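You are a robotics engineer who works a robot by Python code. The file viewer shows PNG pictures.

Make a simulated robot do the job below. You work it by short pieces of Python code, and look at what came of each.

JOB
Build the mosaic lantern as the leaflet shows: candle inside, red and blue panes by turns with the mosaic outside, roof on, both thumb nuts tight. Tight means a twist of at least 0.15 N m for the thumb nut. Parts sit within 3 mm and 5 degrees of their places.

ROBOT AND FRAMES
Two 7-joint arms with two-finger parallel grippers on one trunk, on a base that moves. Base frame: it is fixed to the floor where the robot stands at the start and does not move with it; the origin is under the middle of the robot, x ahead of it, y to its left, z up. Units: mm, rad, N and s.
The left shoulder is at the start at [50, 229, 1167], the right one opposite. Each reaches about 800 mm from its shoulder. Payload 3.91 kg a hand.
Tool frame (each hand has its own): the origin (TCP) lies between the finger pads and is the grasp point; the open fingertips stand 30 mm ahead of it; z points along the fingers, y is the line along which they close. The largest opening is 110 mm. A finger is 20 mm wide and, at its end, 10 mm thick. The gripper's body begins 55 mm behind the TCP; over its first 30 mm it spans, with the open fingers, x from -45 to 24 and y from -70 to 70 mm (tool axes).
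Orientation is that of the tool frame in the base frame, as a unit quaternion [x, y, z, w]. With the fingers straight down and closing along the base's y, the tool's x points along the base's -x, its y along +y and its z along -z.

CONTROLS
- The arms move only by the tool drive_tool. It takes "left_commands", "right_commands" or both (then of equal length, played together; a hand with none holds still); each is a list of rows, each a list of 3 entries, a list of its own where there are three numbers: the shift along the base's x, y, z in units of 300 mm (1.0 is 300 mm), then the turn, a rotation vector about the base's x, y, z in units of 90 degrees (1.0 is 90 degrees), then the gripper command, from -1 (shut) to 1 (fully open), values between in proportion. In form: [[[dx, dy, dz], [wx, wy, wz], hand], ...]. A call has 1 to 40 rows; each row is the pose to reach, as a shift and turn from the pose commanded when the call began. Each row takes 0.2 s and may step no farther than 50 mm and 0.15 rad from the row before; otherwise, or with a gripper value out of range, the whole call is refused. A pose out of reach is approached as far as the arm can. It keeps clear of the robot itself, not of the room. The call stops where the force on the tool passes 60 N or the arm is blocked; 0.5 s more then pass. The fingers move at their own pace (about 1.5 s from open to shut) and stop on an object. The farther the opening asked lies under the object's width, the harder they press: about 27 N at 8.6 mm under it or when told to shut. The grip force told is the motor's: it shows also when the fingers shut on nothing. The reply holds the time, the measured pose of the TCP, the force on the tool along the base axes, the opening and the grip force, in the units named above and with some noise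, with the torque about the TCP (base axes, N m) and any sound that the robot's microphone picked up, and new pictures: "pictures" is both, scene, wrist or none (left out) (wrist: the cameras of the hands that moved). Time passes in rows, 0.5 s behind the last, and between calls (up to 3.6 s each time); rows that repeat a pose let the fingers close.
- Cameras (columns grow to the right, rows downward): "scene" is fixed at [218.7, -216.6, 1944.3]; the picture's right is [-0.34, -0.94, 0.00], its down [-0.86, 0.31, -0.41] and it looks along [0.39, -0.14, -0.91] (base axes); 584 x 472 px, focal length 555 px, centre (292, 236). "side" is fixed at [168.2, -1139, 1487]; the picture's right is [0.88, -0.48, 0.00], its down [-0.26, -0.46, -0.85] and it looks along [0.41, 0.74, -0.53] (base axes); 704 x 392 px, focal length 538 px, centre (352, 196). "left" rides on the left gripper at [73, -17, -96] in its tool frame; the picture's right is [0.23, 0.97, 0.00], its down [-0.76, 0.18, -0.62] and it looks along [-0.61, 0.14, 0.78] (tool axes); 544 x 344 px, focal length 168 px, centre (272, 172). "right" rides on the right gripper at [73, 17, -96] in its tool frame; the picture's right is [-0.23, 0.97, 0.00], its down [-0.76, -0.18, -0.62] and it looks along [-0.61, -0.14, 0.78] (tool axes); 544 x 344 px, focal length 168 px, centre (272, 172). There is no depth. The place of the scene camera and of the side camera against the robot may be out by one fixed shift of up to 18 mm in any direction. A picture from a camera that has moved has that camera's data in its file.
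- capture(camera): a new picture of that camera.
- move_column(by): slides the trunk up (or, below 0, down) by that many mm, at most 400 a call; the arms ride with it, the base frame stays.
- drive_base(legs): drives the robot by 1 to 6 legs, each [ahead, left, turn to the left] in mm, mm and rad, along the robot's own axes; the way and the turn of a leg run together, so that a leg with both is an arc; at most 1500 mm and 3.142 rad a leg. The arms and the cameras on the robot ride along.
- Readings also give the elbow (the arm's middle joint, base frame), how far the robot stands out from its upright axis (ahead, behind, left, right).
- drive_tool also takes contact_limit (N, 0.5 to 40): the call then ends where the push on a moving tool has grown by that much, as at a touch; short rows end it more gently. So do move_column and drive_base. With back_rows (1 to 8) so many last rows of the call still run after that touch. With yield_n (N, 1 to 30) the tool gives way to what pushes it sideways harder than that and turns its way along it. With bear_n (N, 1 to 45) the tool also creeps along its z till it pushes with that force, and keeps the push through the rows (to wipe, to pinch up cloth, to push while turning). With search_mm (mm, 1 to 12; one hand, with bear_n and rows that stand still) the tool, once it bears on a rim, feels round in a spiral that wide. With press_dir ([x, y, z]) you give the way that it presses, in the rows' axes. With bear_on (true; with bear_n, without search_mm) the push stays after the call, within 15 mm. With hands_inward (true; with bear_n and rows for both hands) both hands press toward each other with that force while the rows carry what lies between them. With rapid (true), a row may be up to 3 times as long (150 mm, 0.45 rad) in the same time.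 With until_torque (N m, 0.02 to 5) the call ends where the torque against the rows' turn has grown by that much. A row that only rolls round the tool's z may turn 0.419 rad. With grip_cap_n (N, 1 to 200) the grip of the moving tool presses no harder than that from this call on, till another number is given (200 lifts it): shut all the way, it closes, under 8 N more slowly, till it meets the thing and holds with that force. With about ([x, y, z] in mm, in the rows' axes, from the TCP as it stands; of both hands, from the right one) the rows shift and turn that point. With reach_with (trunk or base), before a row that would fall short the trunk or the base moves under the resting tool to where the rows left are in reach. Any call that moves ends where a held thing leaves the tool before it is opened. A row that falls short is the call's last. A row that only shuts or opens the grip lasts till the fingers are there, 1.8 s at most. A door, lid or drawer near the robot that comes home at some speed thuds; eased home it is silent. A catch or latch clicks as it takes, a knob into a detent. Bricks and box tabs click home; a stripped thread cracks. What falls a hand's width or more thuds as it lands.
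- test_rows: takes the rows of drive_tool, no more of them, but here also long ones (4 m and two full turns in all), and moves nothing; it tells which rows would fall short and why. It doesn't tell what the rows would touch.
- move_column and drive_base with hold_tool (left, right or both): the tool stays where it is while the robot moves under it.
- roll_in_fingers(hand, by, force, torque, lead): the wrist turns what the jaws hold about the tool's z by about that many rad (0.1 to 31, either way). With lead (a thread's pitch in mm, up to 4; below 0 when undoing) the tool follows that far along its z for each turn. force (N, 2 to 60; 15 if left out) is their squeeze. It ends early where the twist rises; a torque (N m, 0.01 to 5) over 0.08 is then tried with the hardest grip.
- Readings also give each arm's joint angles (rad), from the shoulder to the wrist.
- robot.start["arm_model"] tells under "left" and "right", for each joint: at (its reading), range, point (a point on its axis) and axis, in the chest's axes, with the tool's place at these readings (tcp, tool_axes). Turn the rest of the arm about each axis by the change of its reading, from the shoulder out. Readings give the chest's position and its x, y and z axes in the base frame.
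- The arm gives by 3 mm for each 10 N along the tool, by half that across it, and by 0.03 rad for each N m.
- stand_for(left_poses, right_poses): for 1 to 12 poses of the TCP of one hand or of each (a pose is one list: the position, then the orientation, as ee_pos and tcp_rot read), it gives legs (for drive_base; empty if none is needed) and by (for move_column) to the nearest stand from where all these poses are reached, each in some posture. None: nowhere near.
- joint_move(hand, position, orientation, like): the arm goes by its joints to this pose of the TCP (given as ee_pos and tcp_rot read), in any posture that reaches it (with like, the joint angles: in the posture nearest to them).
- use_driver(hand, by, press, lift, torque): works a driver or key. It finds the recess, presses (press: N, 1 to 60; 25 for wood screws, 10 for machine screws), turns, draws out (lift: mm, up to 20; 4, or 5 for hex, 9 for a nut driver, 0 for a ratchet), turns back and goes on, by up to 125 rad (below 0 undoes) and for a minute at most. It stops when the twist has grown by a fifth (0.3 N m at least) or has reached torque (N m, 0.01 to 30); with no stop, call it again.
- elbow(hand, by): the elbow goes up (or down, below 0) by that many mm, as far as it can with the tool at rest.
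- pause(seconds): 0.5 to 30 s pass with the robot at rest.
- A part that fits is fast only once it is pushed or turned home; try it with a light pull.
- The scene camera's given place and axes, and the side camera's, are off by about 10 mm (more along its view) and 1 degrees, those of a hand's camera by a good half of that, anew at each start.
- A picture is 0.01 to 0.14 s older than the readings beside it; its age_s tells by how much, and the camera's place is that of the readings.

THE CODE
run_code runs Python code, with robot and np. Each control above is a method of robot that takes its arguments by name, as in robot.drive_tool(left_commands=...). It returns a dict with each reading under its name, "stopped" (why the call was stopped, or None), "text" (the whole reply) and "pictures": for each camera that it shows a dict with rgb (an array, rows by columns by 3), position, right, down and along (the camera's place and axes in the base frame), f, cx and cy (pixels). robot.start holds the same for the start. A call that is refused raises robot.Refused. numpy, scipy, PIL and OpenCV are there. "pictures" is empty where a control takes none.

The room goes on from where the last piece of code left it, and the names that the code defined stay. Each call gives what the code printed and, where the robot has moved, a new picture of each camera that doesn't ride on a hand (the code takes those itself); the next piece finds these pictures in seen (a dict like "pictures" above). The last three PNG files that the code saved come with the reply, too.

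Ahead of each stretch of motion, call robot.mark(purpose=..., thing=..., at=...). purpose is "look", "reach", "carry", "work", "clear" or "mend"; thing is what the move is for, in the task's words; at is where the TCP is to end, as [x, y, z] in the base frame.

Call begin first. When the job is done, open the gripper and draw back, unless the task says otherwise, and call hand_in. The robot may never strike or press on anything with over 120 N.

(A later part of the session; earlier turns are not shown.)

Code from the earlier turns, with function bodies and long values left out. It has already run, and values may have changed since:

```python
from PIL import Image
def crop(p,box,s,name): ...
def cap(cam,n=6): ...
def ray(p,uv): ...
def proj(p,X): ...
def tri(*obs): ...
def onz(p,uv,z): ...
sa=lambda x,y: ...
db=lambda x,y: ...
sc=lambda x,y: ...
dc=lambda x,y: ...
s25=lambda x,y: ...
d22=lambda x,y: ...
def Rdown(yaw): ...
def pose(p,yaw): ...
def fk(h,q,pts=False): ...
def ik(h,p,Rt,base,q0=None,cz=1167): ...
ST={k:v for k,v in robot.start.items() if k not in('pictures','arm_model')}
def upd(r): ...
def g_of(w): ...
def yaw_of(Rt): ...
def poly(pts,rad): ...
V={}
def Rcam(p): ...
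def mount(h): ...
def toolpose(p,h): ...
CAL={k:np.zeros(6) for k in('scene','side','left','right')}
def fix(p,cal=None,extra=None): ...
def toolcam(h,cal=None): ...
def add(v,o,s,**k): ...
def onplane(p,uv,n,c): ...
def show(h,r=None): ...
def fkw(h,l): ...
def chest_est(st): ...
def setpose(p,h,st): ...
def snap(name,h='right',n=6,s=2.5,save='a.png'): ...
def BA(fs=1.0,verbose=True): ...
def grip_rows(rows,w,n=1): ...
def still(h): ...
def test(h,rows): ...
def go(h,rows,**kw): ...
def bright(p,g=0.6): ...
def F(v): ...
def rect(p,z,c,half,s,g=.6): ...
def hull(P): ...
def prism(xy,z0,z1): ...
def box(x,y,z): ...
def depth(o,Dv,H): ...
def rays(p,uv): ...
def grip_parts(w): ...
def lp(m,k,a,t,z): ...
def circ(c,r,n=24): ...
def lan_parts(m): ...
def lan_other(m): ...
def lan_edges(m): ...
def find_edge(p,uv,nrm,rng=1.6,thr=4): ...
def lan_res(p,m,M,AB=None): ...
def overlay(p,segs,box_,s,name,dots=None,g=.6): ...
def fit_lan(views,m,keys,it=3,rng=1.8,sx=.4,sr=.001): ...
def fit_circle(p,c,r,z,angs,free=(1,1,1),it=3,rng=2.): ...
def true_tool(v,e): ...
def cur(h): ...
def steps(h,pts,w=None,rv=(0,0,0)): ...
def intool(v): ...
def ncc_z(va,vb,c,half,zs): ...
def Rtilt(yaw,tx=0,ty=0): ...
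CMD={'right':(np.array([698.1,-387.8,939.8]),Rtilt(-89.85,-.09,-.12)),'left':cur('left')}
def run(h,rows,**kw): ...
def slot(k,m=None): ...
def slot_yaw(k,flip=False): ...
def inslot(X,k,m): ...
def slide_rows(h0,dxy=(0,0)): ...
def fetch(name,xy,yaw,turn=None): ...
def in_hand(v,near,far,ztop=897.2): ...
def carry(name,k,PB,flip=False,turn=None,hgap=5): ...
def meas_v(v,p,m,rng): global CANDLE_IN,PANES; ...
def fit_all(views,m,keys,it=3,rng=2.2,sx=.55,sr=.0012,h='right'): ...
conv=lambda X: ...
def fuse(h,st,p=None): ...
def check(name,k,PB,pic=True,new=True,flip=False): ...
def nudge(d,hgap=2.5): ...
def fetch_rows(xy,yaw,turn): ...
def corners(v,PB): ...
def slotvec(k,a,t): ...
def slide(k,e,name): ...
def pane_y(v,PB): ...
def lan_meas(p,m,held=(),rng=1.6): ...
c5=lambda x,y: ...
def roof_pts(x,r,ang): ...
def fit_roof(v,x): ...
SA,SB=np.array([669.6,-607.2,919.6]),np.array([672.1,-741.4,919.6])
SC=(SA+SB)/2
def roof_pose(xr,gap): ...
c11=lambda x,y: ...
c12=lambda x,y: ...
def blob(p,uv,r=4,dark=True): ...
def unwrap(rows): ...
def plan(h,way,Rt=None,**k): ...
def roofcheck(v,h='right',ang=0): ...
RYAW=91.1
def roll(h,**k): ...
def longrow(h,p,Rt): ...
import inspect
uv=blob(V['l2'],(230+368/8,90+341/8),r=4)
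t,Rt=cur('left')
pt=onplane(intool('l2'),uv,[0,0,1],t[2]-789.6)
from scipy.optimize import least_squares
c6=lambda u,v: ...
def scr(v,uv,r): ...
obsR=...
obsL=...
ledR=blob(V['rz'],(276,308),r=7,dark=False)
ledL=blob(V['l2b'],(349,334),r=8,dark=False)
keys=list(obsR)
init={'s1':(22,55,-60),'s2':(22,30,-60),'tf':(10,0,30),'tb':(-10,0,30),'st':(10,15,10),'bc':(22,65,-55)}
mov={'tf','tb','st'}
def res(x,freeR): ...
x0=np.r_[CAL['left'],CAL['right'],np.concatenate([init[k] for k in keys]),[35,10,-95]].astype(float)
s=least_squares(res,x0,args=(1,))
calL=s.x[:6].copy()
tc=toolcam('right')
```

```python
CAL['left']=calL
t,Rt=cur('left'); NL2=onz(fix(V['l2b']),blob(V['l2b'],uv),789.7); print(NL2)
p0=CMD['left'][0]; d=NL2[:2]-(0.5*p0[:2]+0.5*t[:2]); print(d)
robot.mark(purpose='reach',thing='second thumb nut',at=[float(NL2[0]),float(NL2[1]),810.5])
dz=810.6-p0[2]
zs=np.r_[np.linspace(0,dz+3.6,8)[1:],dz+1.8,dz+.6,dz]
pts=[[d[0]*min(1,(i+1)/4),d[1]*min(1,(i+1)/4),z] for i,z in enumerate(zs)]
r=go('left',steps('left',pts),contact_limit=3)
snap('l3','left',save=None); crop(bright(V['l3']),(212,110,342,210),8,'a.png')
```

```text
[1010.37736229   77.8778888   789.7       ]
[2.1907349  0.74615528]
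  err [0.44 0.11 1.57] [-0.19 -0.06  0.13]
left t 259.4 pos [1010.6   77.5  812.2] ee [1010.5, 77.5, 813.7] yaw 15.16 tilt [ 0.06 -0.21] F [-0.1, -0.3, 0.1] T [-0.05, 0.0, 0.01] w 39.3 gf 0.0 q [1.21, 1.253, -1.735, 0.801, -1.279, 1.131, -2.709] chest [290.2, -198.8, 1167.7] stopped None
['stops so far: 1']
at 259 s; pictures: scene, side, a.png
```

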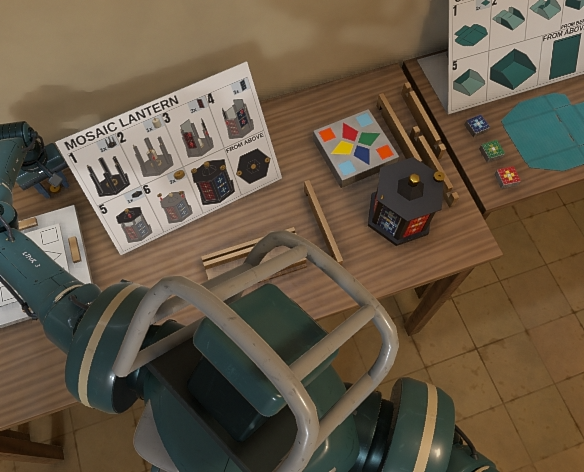

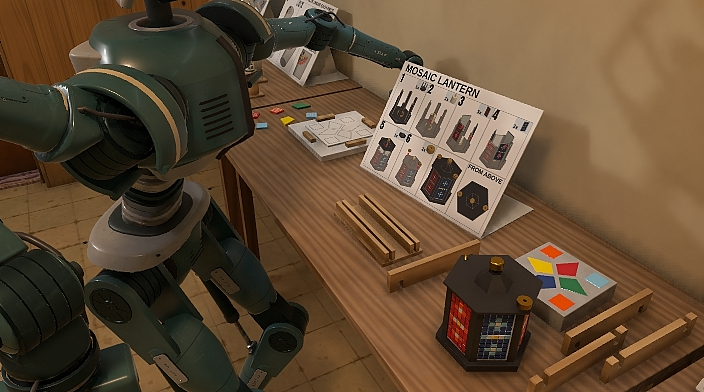

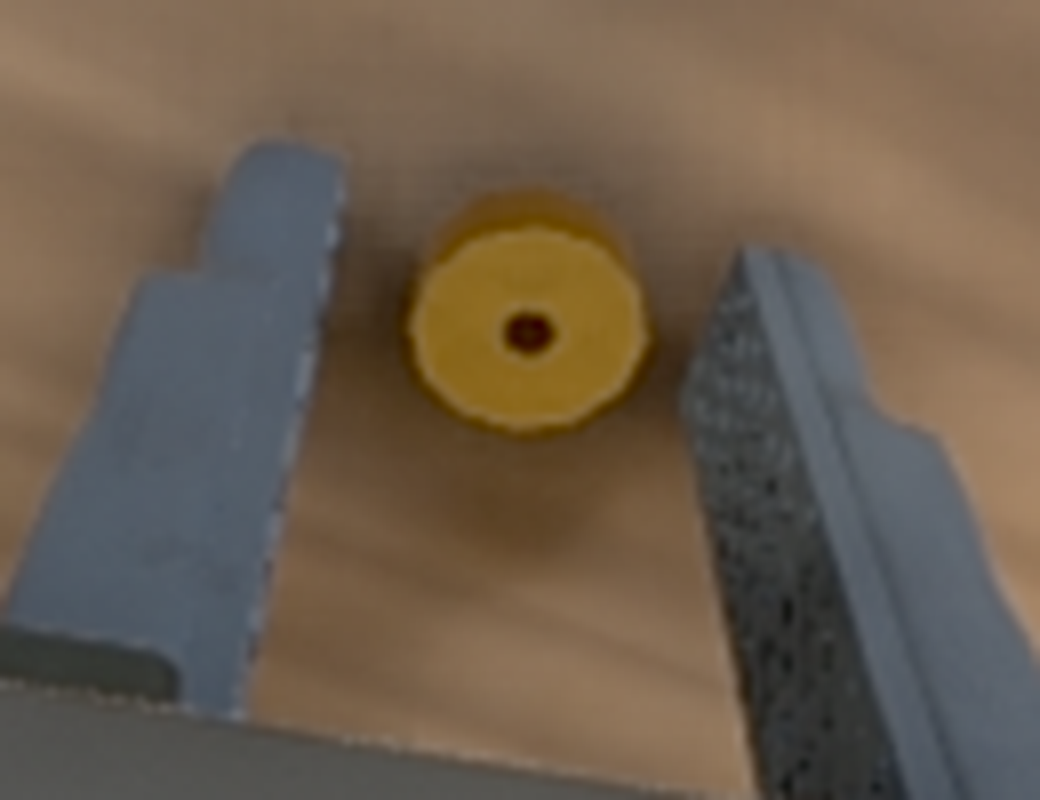

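```python
t,Rt=cur('left'); uv3=blob(V['l3'],(212+528/8,110+332/8),r=5); print(uv3)
for z in (19,20,21,22,23,24): print(z,onplane(intool('l3'),uv3,[0,0,1],z).round(2))
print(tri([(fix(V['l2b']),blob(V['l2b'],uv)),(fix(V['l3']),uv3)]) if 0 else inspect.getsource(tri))
print([k for k in V][-14:])
```

```text
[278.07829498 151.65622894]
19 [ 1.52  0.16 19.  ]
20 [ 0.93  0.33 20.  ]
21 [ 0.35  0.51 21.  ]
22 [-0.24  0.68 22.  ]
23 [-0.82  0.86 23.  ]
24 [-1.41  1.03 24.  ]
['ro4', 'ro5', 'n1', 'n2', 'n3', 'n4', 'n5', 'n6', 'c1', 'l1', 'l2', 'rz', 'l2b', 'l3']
at 259 s; pictures: none, as the robot has not moved
```

```python
print(tri((fix(V['l2b']),blob(V['l2b'],uv)),(fix(V['l3']),uv3)))
for v,z in (('n2',20),('n3',20),('n4',20),('l3',22),('l2b',59.8)):
    c=(0,0.5) if v!='l2b' else (-2,0)
    try: print(v,V[v]['tcp'].round(1),V[v]['w'],[fit_circle(intool(v),c,rr,z,np.arange(0,360,6)) for rr in (11.3,11.6)])
    except Exception as e: print(v,e)
ims=[np.array(Image.fromarray(bright(V[v])).crop((222,115,322,195)).resize((500,400),Image.LANCZOS)) for v in('n2','n3','n4','l3')]
Image.fromarray(np.vstack([np.hstack(ims[:2]),np.hstack(ims[2:])])).save('a.png')
```

```text
(array([1008.5,   76.7,  794.4]), [0.0, 0.0])
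n2 [ 884.7 -504.   809.5] 40.4 [(array([ 0.8 ,  0.19, 18.28]), np.int64(60), np.float64(0.1)), (array([-1.2 , -0.26, 21.36]), np.int64(60), np.float64(0.1))]
n3 [ 884.9 -504.6  810.5] 21.7 [(array([-0.08, -0.15, 20.31]), np.int64(60), np.float64(0.26)), (array([-2.11, -0.62, 23.45]), np.int64(60), np.float64(0.26))]
n4 [ 672.  -742.   977.7] 21.7 [(array([ 0.09, -0.17, 20.22]), np.int64(51), np.float64(0.59)), (array([-1.93, -0.63, 23.34]), np.int64(51), np.float64(0.59))]
l3 [1010.6   77.5  812.2] 39.3 [(array([ 0.85,  0.34, 20.01]), np.int64(60), np.float64(0.12)), (array([-0.9 ,  0.86, 23.  ]), np.int64(60), np.float64(0.12))]
l2b [1008.4   77.7  849.5] 39.3 [(array([-2.  , -0.18, 59.82]), np.int64(60), np.float64(0.12)), (array([-3.83,  0.33, 63.87]), np.int64(60), np.float64(0.12))]
at 259 s; pictures: a.png
```

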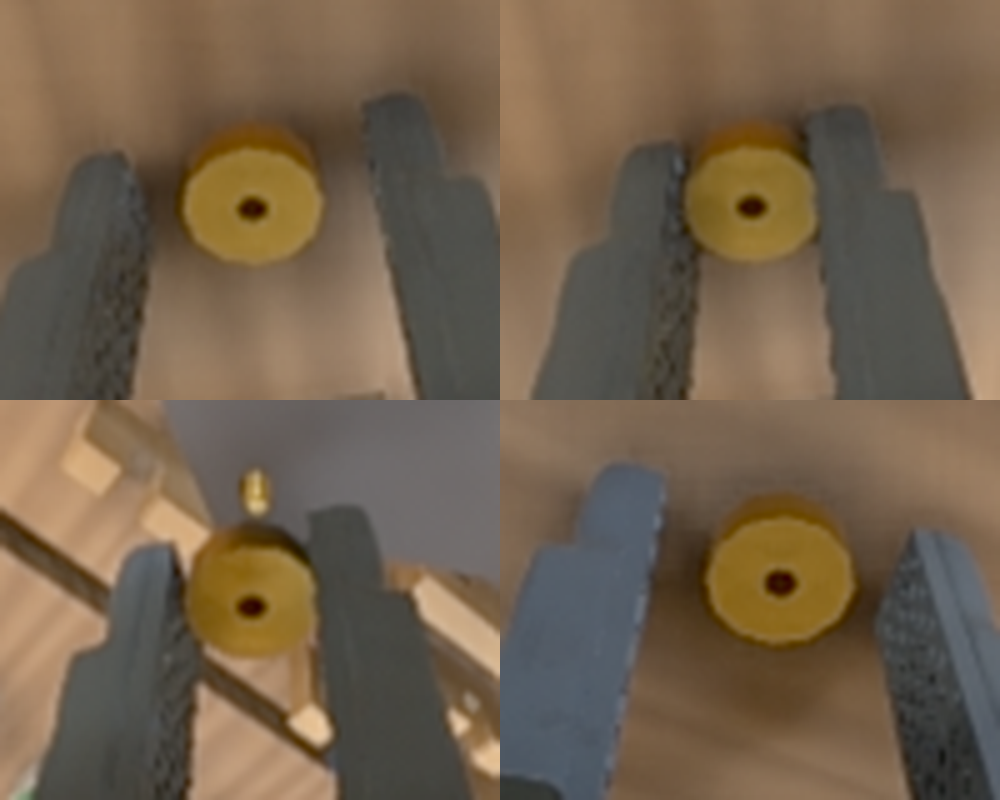

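```python
r=go('left',steps('left',[[0,0,-.4],[0,0,-.4]],w=0))
snap('l4','left',save=None); crop(bright(V['l4']),(212,110,342,210),8,'a.png')
print(fit_circle(intool('l4'),(0,0),11.3,21,np.arange(0,360,6)))
print(ST['left_elbow'] if 'left_elbow' in ST else list(ST))
```

```text
err [-0.56  0.52  0.53] [-0.15 -0.03  0.23]
left t 260.4 pos [1009.7   77.9  811. ] ee [1009.7, 77.0, 811.4] yaw 15.28 tilt [ 0.04 -0.2 ] F [-0.2, 0.0, 2.0] T [-0.01, 0.0, 0.0] w 21.6 gf 26.8 q [1.208, 1.257, -1.735, 0.806, -1.279, 1.129, -2.705] chest [289.9, -198.9, 1167.8] stopped None
['stops so far: 1']
(array([-3.400e-01,  2.000e-02,  2.057e+01]), np.int64(53), np.float64(0.47))
[733.4, 107.5, 1126.1]
at 260 s; pictures: scene, side, a.png
```

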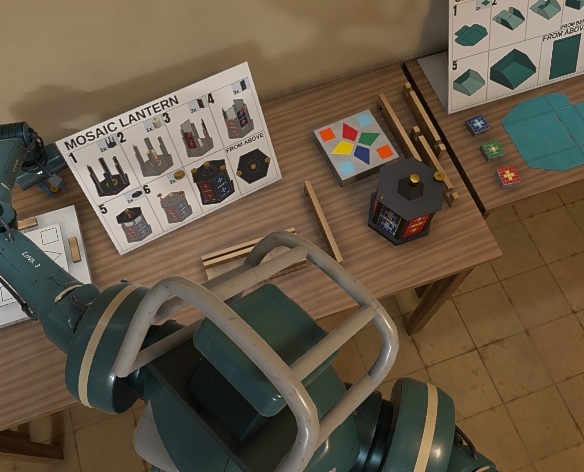

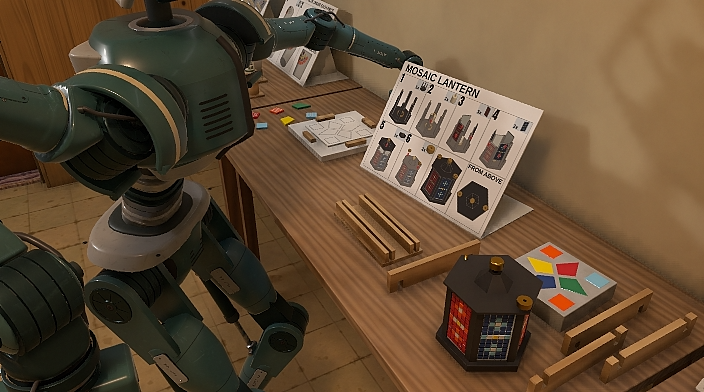

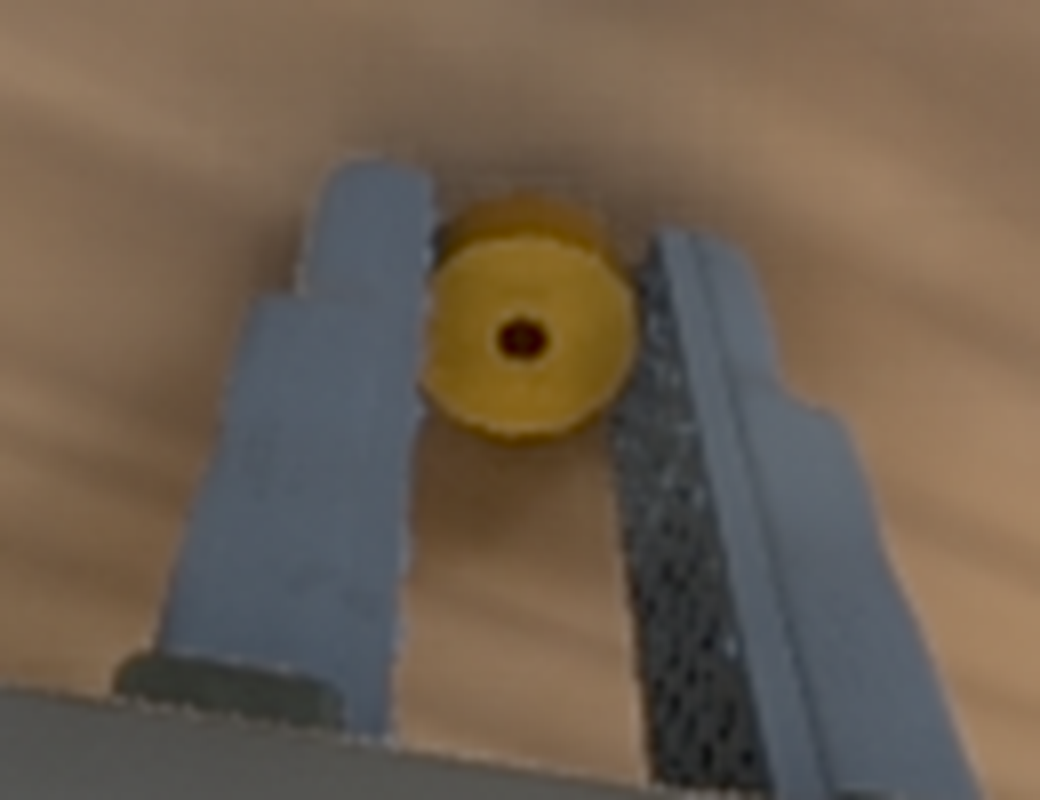

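```python
p0=CMD['left'][0]
way=[p0+[0,2,45],(985,128,945),(790,115,1012),(676,-570,1012),(SA[0],SA[1],1000),(SA[0],SA[1],977)]
way=[np.array(w,float) for w in way]
for yw in (15,0,-20):
    rows=plan('left',way,Rdown(yw),rad=60,rspan=(.35,.95)); print(yw,len(rows),test('left',rows))
print([j['range'] for j in robot.start['arm_model']['left']['joints']] if 'joints' in robot.start['arm_model']['left'] else robot.start['arm_model']['left'])
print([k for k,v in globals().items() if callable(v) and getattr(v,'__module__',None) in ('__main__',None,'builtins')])
sc=dict(seen['scene'],hand='scene'); sd=dict(seen['side'],hand='side')
print(tri((fix(sc),(247,62)),(fix(sd),(543,109))),tri((fix(sc),(283,179)),(fix(sd),(480,237))),tri((fix(sc),(56,141)),(fix(sd),(404,62))))
```

```text
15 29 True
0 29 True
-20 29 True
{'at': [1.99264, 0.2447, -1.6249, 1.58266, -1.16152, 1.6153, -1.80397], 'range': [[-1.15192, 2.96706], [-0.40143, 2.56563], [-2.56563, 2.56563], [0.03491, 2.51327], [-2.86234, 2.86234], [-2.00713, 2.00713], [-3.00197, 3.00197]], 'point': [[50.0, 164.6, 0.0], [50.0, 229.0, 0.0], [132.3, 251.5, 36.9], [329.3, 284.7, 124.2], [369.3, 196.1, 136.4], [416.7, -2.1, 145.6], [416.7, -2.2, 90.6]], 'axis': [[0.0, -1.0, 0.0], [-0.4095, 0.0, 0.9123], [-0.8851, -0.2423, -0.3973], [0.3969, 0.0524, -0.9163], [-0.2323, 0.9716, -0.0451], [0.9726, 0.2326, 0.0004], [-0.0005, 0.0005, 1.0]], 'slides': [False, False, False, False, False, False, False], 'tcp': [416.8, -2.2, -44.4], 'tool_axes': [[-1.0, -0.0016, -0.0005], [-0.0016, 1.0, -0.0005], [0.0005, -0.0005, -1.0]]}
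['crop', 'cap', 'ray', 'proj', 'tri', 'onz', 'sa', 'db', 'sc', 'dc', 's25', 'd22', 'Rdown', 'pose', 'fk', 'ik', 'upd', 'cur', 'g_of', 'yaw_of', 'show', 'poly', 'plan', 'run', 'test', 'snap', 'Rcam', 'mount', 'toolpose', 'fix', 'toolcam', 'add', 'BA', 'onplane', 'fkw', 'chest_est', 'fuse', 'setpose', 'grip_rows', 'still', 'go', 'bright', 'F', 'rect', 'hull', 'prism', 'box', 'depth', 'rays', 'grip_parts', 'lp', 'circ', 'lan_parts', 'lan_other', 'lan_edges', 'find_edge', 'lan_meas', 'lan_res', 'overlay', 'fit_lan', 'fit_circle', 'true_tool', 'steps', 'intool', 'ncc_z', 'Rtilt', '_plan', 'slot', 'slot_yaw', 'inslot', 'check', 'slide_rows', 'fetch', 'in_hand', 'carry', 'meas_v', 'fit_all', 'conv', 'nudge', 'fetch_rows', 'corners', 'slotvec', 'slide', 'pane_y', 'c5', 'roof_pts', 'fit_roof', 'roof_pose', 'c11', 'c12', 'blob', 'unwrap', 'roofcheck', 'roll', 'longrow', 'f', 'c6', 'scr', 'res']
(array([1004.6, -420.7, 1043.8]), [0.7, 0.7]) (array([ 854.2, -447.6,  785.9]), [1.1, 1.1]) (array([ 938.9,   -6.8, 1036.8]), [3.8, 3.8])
at 260 s; pictures: scene, side
```

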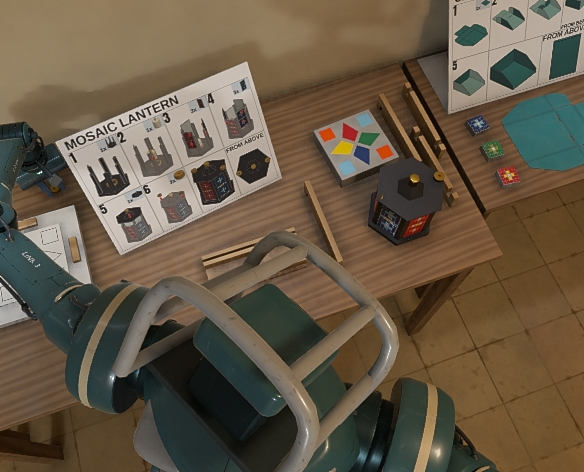

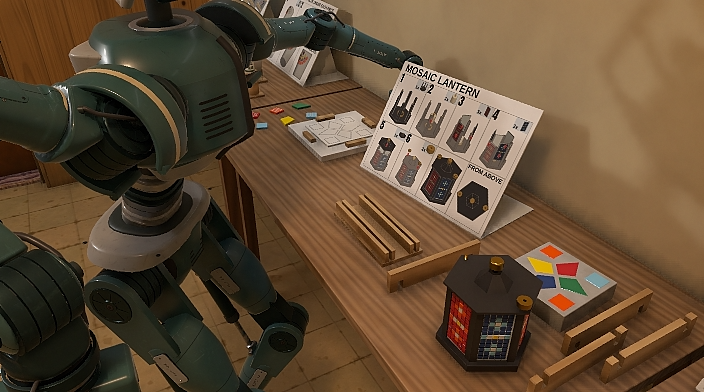

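```python
robot.mark(purpose='carry',thing='second thumb nut',at=[float(SA[0]),float(SA[1]),948.0])
rows=plan('left',way,Rdown(15),rad=60,rspan=(.35,.95))
r=go('left',rows)
snap('l5','left',save=None); crop(bright(V['l5']),(212,100,342,200),8,'a.png'); crop(bright(V['l5']),(0,0,544,344),2,'b.png')
print(ST['left_elbow'])
```

```text
err [ 1.4   0.19 -1.34] [ 0.15  0.07 -0.27]
left t 266.5 pos [ 671.  -607.   975.7] ee [671.5, -607.3, 976.5] yaw 14.73 tilt [-0.07  0.15] F [-0.2, 0.6, 0.5] T [0.0, -0.02, -0.01] w 21.9 gf 27.0 q [1.552, -0.222, -1.532, 0.67, -1.614, 1.585, -1.316] chest [290.2, -199.9, 1170.0] stopped None
['stops so far: 1']
[649.5, -309.0, 1166.0]
at 267 s; pictures: scene, side, a.png, b.png
```

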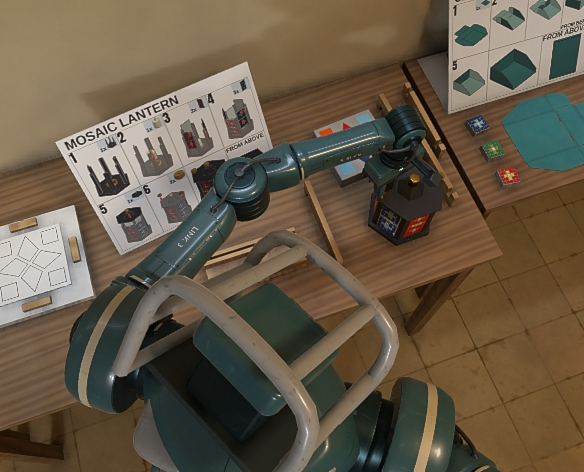

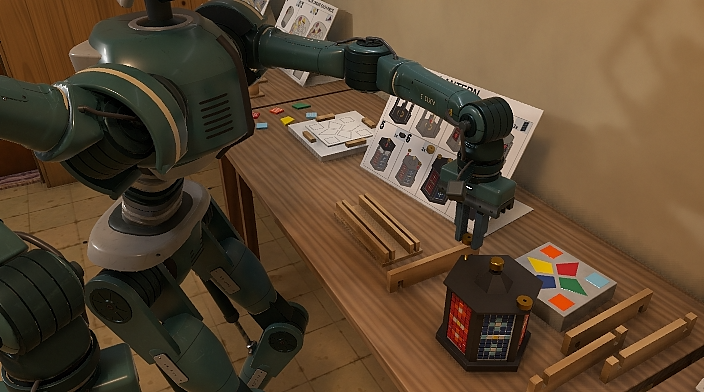

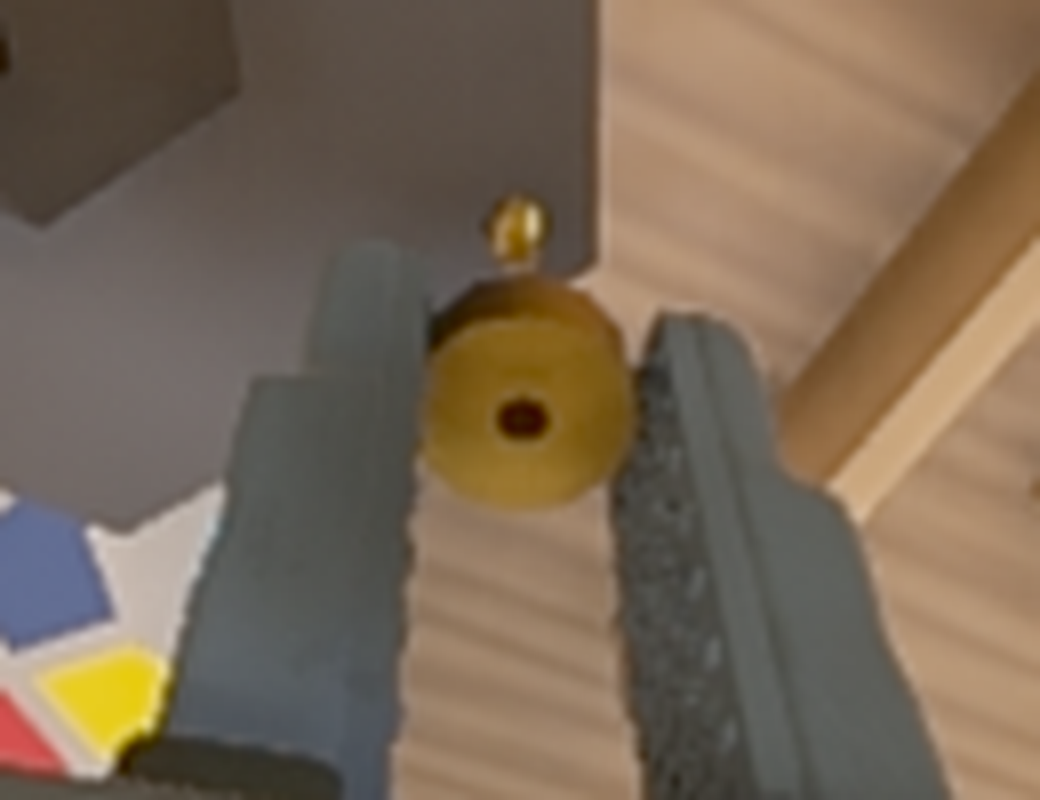

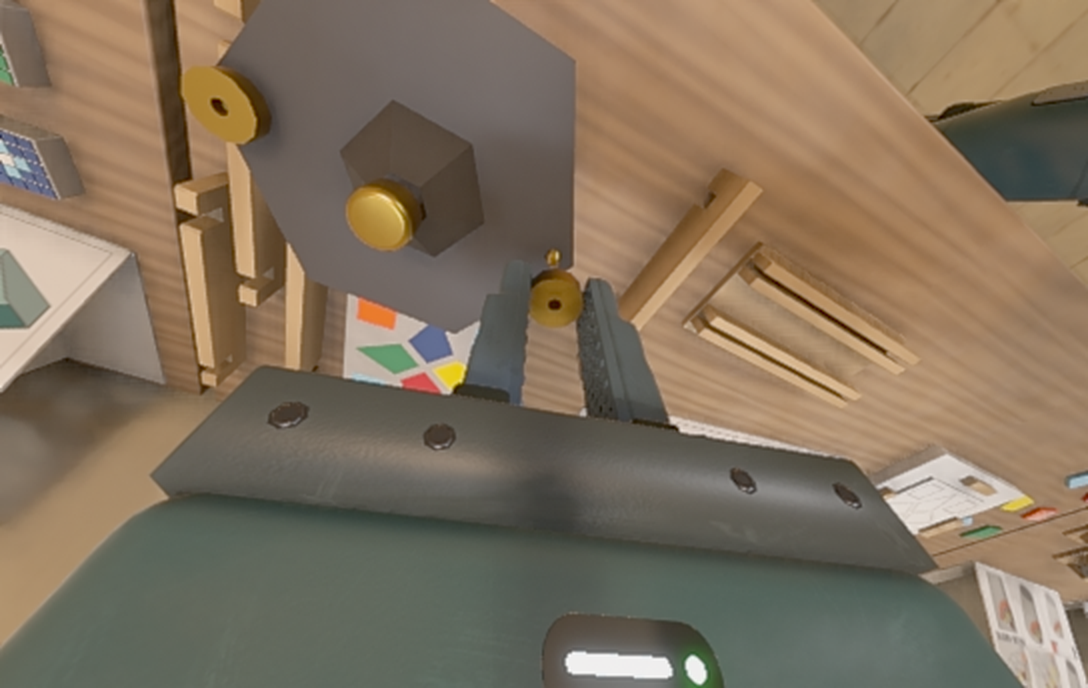

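```python
t,Rt=cur('left')
xw=roofcheck('l5','left',180); print(xw)
hole=blob(V['l5'],(212+522/8,100+419/8),r=5); print('hole',onplane(intool('l5'),hole,[0,0,1],20.7))
for px in ((519,262),(519,266),(519,270)): print('tip',onplane(intool('l5'),(212+px[0]/8,100+px[1]/8),[0,0,1],t[2]-919.6))
print('base',onplane(intool('l5'),(212+518/8,100+224/8),[0,0,1],t[2]-912))
print('nutB hole',onz(fix(V['l5']),blob(V['l5'],(110,53),r=7),925),SB)
ims=[np.array(Image.fromarray(bright(V[v])).crop(b).resize((600,750),Image.LANCZOS)) for v,b in(('n4',(253,120,293,170)),('l5',(257,115,297,165)))]
Image.fromarray(np.hstack(ims)).save('a.png')
```

```text
roof [ 17.1  -65.98  64.43] [  0.26   0.3  -76.02] 87 rms 0.24
hole in tool [ 0.9  -0.86 64.86] world [ 670.27 -607.9   910.79] roof yaw 90.76
[ 1.71040962e+01 -6.59753237e+01  6.44296740e+01  4.53615016e-03
  5.25423406e-03 -1.32686889e+00]
hole [-0.3127151  0.080056  20.7      ]
tip [-0.15128422  0.25785005 56.0551448 ]
tip [-0.64944324  0.38476418 56.0551448 ]
tip [-1.14959117  0.51218501 56.0551448 ]
base [ 1.26395541 -0.09892732 63.6551448 ]
nutB hole [ 671.70512195 -740.34020546  925.        ] [ 672.1 -741.4  919.6]
at 267 s; pictures: a.png
```

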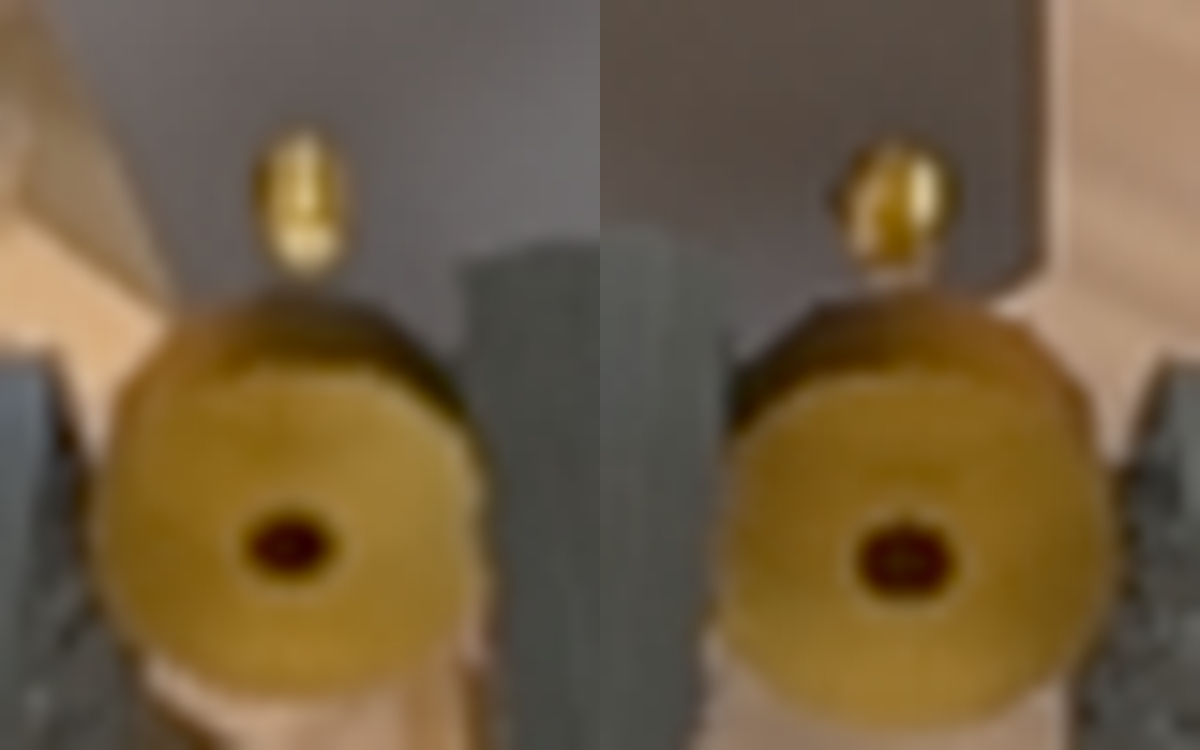

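```python
p0=CMD['left'][0]; print(p0)
d=np.array([669.8,-607.4])-p0[:2]
zs=np.r_[np.linspace(p0[2],956,6)[1:],954,952.5,951.2,950,948.8,947.8,947,946.4]-p0[2]
pts=[[d[0]*min(1,(i+1)/3),d[1]*min(1,(i+1)/3),z] for i,z in enumerate(zs)]
r=go('left',steps('left',pts),contact_limit=3)
snap('l6','left',save=None); crop(bright(V['l6']),(212,100,342,200),8,'a.png')
xw=roofcheck('l6','left',180)
print(fit_circle(intool('l6'),(0,0),11.3,21,np.arange(0,360,6)))
sd=cap('side',6); crop(sd,(430,205,550,325),8,'b.png')
```

```text
[ 669.80985846 -607.17128791  976.79827172]
left t 269.6 pos [ 669.6 -607.3  947.7] ee [669.8, -607.9, 949.4] yaw 14.81 tilt [-0.15  0.08] F [0.2, -1.0, 0.8] T [0.02, 0.03, 0.01] w 21.9 gf 27.4 q [1.504, -0.227, -1.555, 0.661, -1.632, 1.541, -1.318] chest [290.2, -199.8, 1169.9] stopped stopped in row 13 (left hand): the force on the tool changed by as much as was asked; the commanded pose now lies on the row's line, as far along as the tool got
['stops so far: 1']
roof [ 15.91 -65.73  37.04] [ 3.800e-01  4.000e-02 -7.592e+01] 81 rms 0.21
hole in tool [-0.41 -0.64 37.32] world [ 670.08 -607.79  910.38] roof yaw 90.73
(array([-1.81,  0.77, 23.38]), np.int64(58), np.float64(0.6))
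at 270 s; pictures: scene, side, a.png, b.png
```

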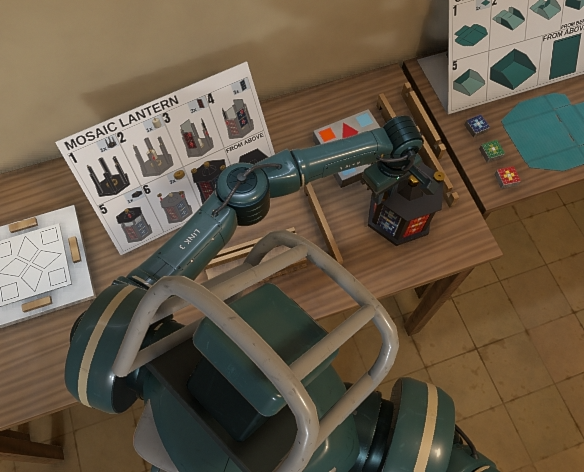

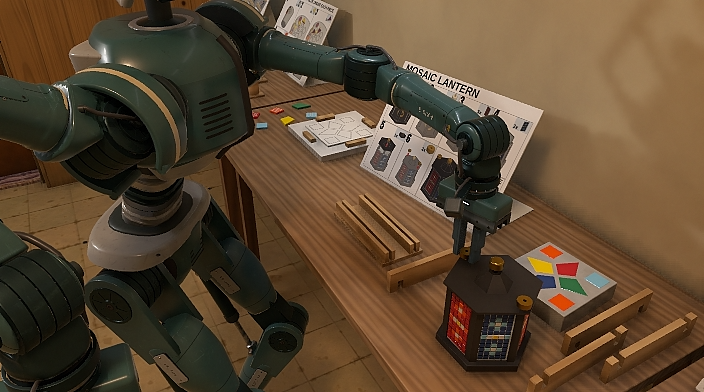

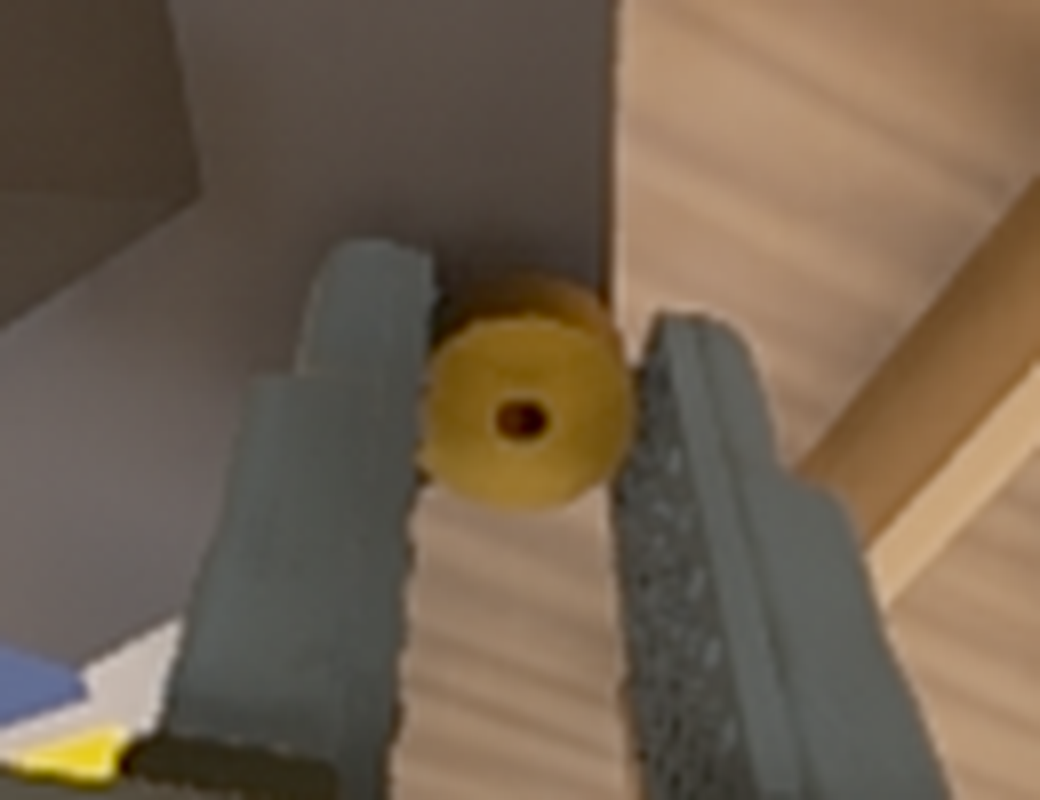

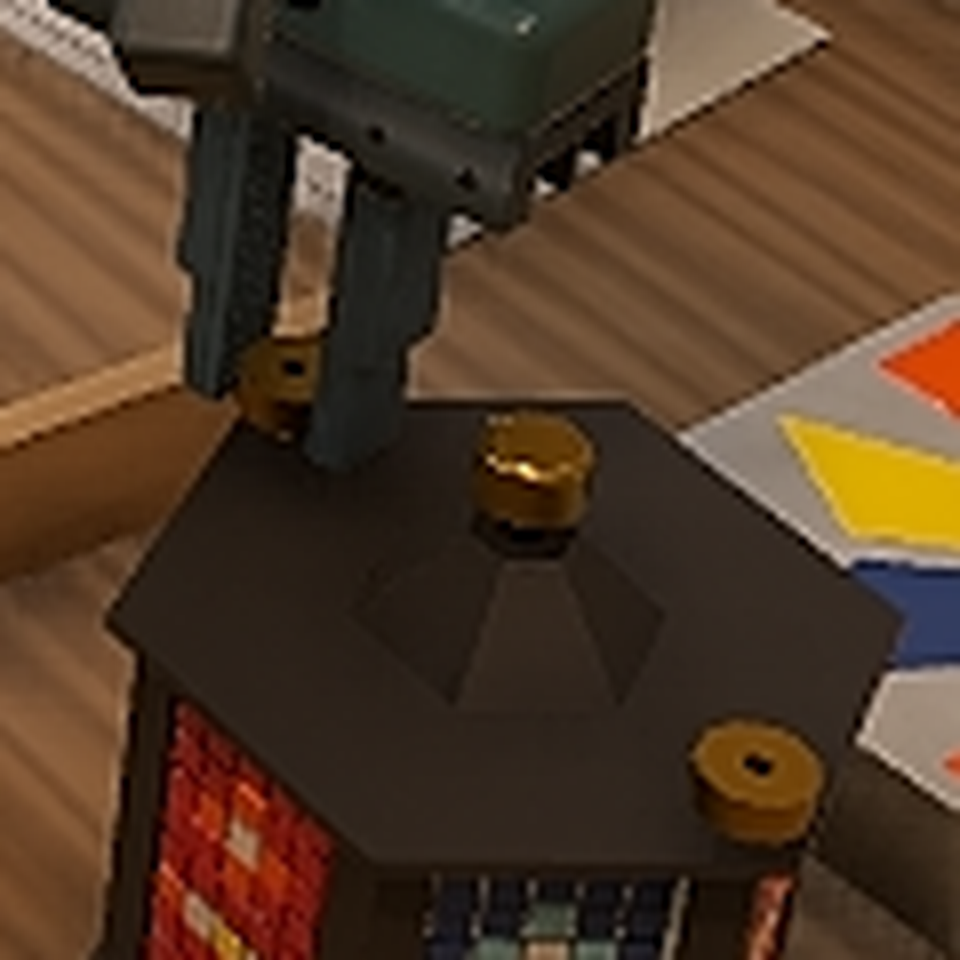

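```python
for v in ('n4','n5','n6'):
    t,Rt=V[v]['tcp'],V[v]['Rt']; x0=np.r_[Rt.inv().apply(np.r_[SC[:2],912]-t),(Rt.inv()*Rdown(RYAW)).as_rotvec()]
    xw_=fit_roof(v,x0); print(v,t.round(1),V[v]['w'],roof_pts(xw_,67.1,0)[0].round(2))
print(blob(V['l6'],hole,r=5),hole)
for v in ('l5','l6'):
    p=fix(V[v]); u=proj(p,np.array([[672,-741,925.]]))[0]; b=blob(V[v],u,r=7); print(v,u,b,onz(p,b,925))
crop(bright(V['l6']),(0,0,544,344),2,'a.png')
```

```text
roof [39.34 54.14 65.16] [-2.5000e-01 -4.0000e-02 -1.2609e+02] 86 rms 0.19
n4 [ 672.  -742.   977.7] 21.7 [-0.19 -0.09 65.39]
roof [38.82 53.39 35.74] [  -0.16    0.44 -125.88] 79 rms 0.18
n5 [ 672.5 -741.2  947.7] 21.7 [-0.5  -0.98 35.69]
roof [-45.79 -47.54  32.39] [-0.28 -2.48 45.78] 59 rms 0.28
n6 [ 672.1 -741.4  944.7] 34.4 [ 0.94  0.54 34.87]
[277.31158446 152.51707049] [277.35292043 152.44788343]
l5 [108.42904517  53.28050973] [109.49856444  53.36683432] [ 671.70512195 -740.34020546  925.        ]
l6 [72.13179094 59.0687581 ] [74.79314243 59.16536792] [ 671.3337848  -739.65345237  925.        ]
at 270 s; pictures: a.png
```

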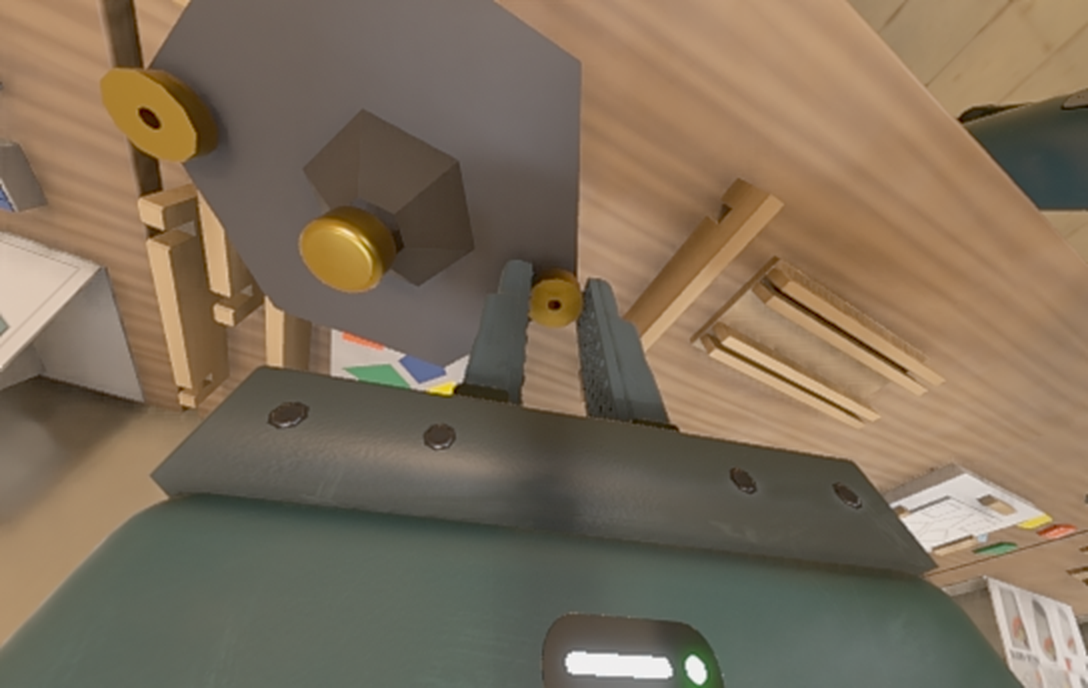

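```python
robot.mark(purpose='work',thing='second thumb nut',at=[float(SA[0]),float(SA[1]),944.7])
r=roll('left',by=31,force=15,torque=0.25,lead=0.8)
snap('l7','left',save=None); crop(bright(V['l7']),(0,0,544,344),2,'a.png')
sd=cap('side',6); crop(sd,(430,205,550,325),8,'b.png')
```

```text
left t 332.5 pos [ 669.7 -607.6  944.6] ee [669.7, -607.7, 946.0] yaw -45.09 tilt [-0.   -0.16] F [0.0, -0.7, -0.1] T [-0.02, -0.02, 0.0] w 34.7 gf 0.0 q [1.531, -0.225, -1.642, 0.667, -1.545, 1.499, -2.36] chest [290.3, -199.8, 1170.0] stopped the twist at the wrist rose to the torque asked for
['stops so far: 1', 'fingers rolled: 26.18', 'strokes: 10', 'stopped: the twist at the wrist rose to the torque asked for']
at 333 s; pictures: scene, side, a.png, b.png
```

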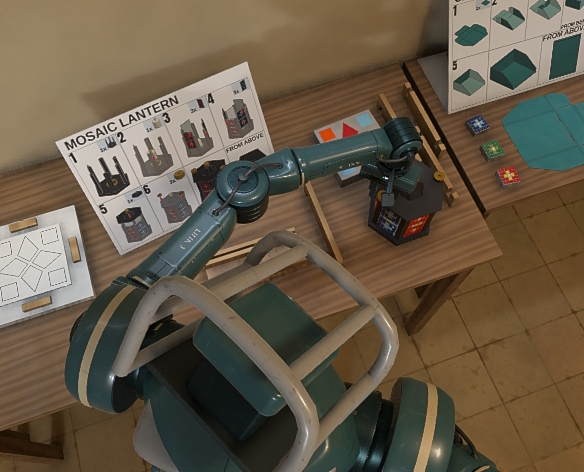

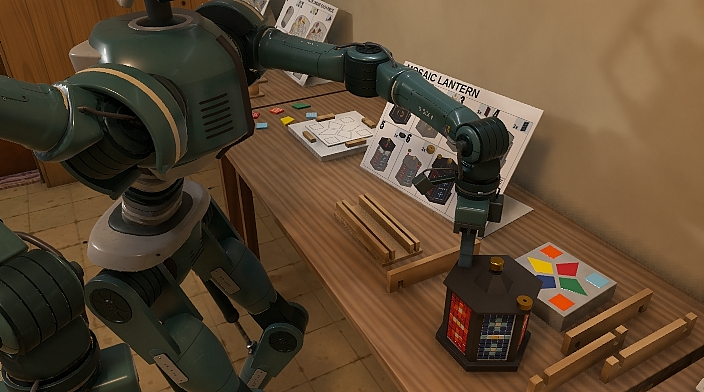

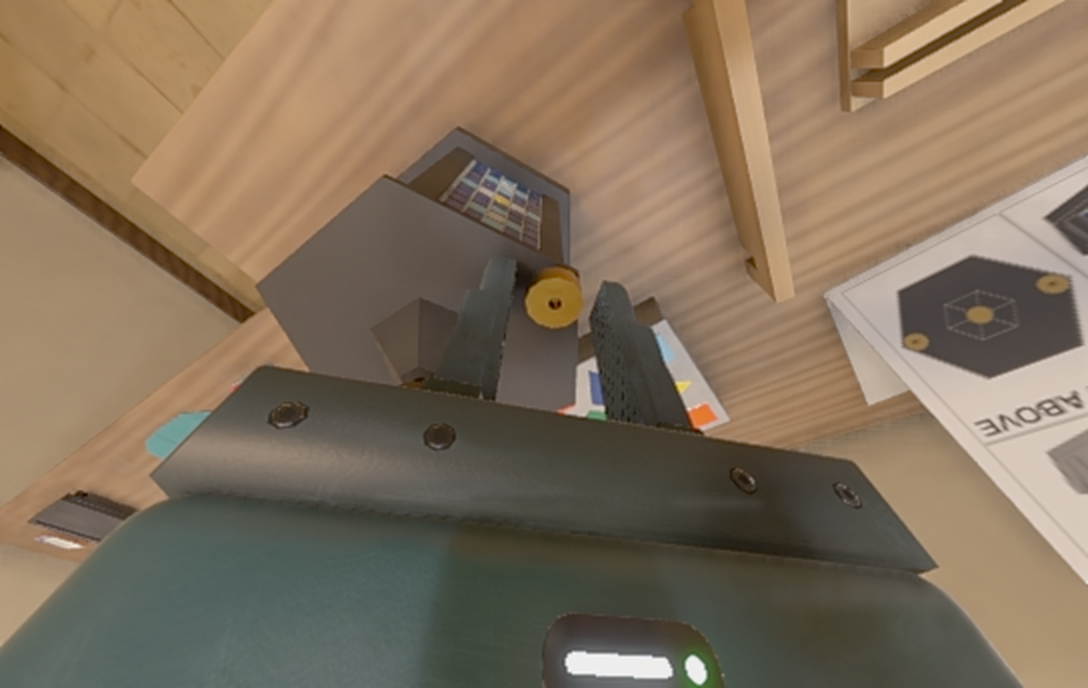

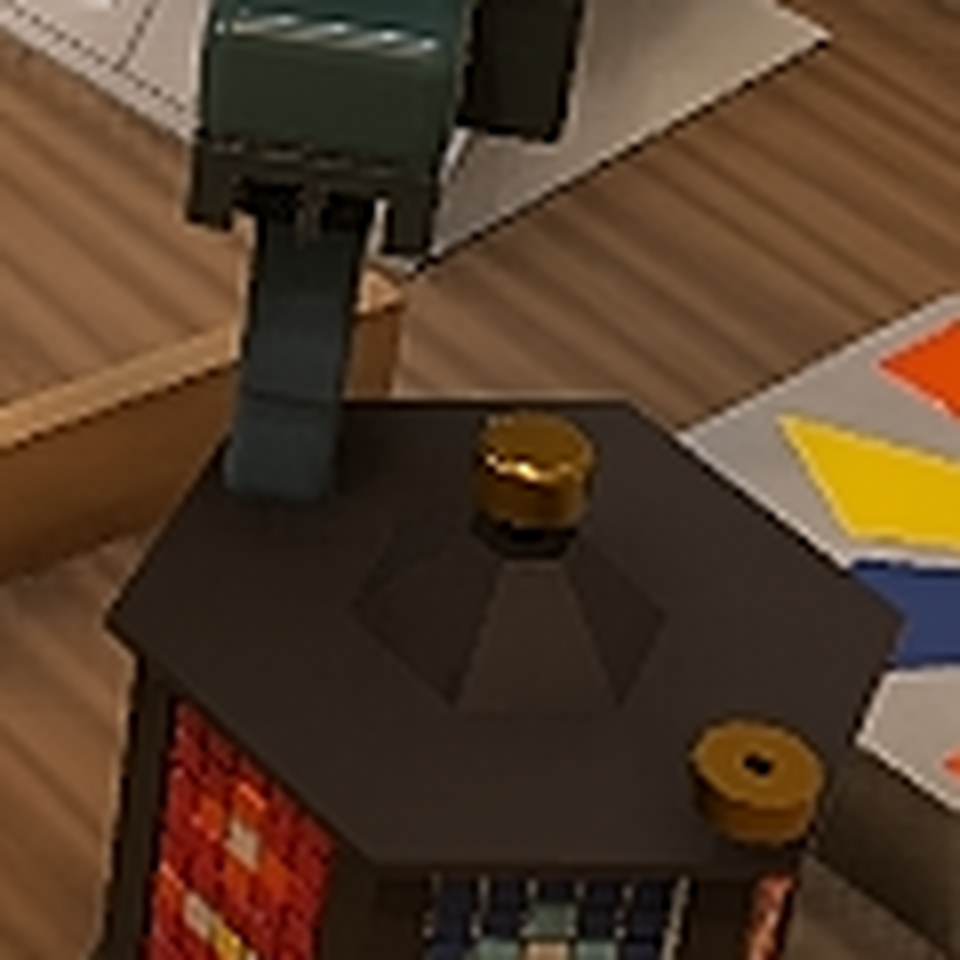

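```python
print(r['text'])
for v in ('l3','l7','n2','n6'):
    c=fit_circle(intool(v),(0,0.3),11.3,20,np.arange(0,360,6)); print(v,c,V[v]['tcp'][2]-c[0][2])
ims=[np.array(Image.fromarray(bright(V[v])).crop(b).resize((600,750),Image.LANCZOS)) for v,b in(('n6',(253,125,293,175)),('l7',(257,120,297,170)))]
Image.fromarray(np.hstack(ims)).save('a.png')
p0=CMD['left'][0]
way=[p0+[0,0,65],np.array([660,-400,1050.])]
rows=plan('left',way,Rdown(-40),w=80,gspan=(.25,.6),rad=40); print(len(rows),test('left',rows))
```

```text
t: 332.5
left_ee_pos: [669.7, -607.7, 946.0]
left_tcp_rot: [0.383, 0.924, -0.001, 0.001]
left_wrist_force: [0.0, -0.7, -0.1]
left_mean force: [-0.14, 0.25, 0.64]
left_wrist_torque: [-0.02, -0.02, 0.0]
left_width: 34.7
left_grip_force: 0.0
left_joint angles: [1.531, -0.225, -1.642, 0.667, -1.545, 1.499, -2.36]
left_elbow: [645.7, -307.3, 1155.8]
right_ee_pos: [87.8, -766.9, 1017.7]
right_tcp_rot: [-0.693, 0.721, 0.002, -0.004]
right_wrist_force: [-0.3, -0.3, 0.8]
right_mean force: [-0.14, -0.13, 0.53]
right_wrist_torque: [0.0, -0.02, -0.02]
right_width: 34.4
right_grip_force: 0.0
right_joint angles: [0.539, 2.346, -1.068, 1.965, -1.044, 1.049, 0.595]
right_elbow: [-34.7, -533.0, 1348.5]
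trunk travel left (down, up): [-389.0, 114.0]
robot x, y, heading: [291.9, -202.1, -0.68]
stands out: [599.0, 295.0, 295.0, 663.0]
chest position: [290.3, -199.8, 1170.0]
chest axes: [[0.7796, -0.6263, 0.0], [0.6263, 0.7796, 0.0], [0.0, 0.0, 1.0]]
stops so far: 1
fingers rolled: 26.18
strokes: 10
stopped: the twist at the wrist rose to the torque asked for
l3 (array([ 0.85,  0.34, 20.01]), np.int64(60), np.float64(0.12)) 792.1595461928905
l7 (array([ 0.17, -0.09, 20.48]), np.int64(58), np.float64(0.25)) 924.1219498831811
n2 (array([ 0.8 ,  0.19, 18.28]), np.int64(60), np.float64(0.1)) 791.2380117567669
n6 (array([ 0.71,  0.28, 17.69]), np.int64(50), np.float64(0.28)) 927.0003003537937
9 True
at 333 s; pictures: scene, side, a.png
```

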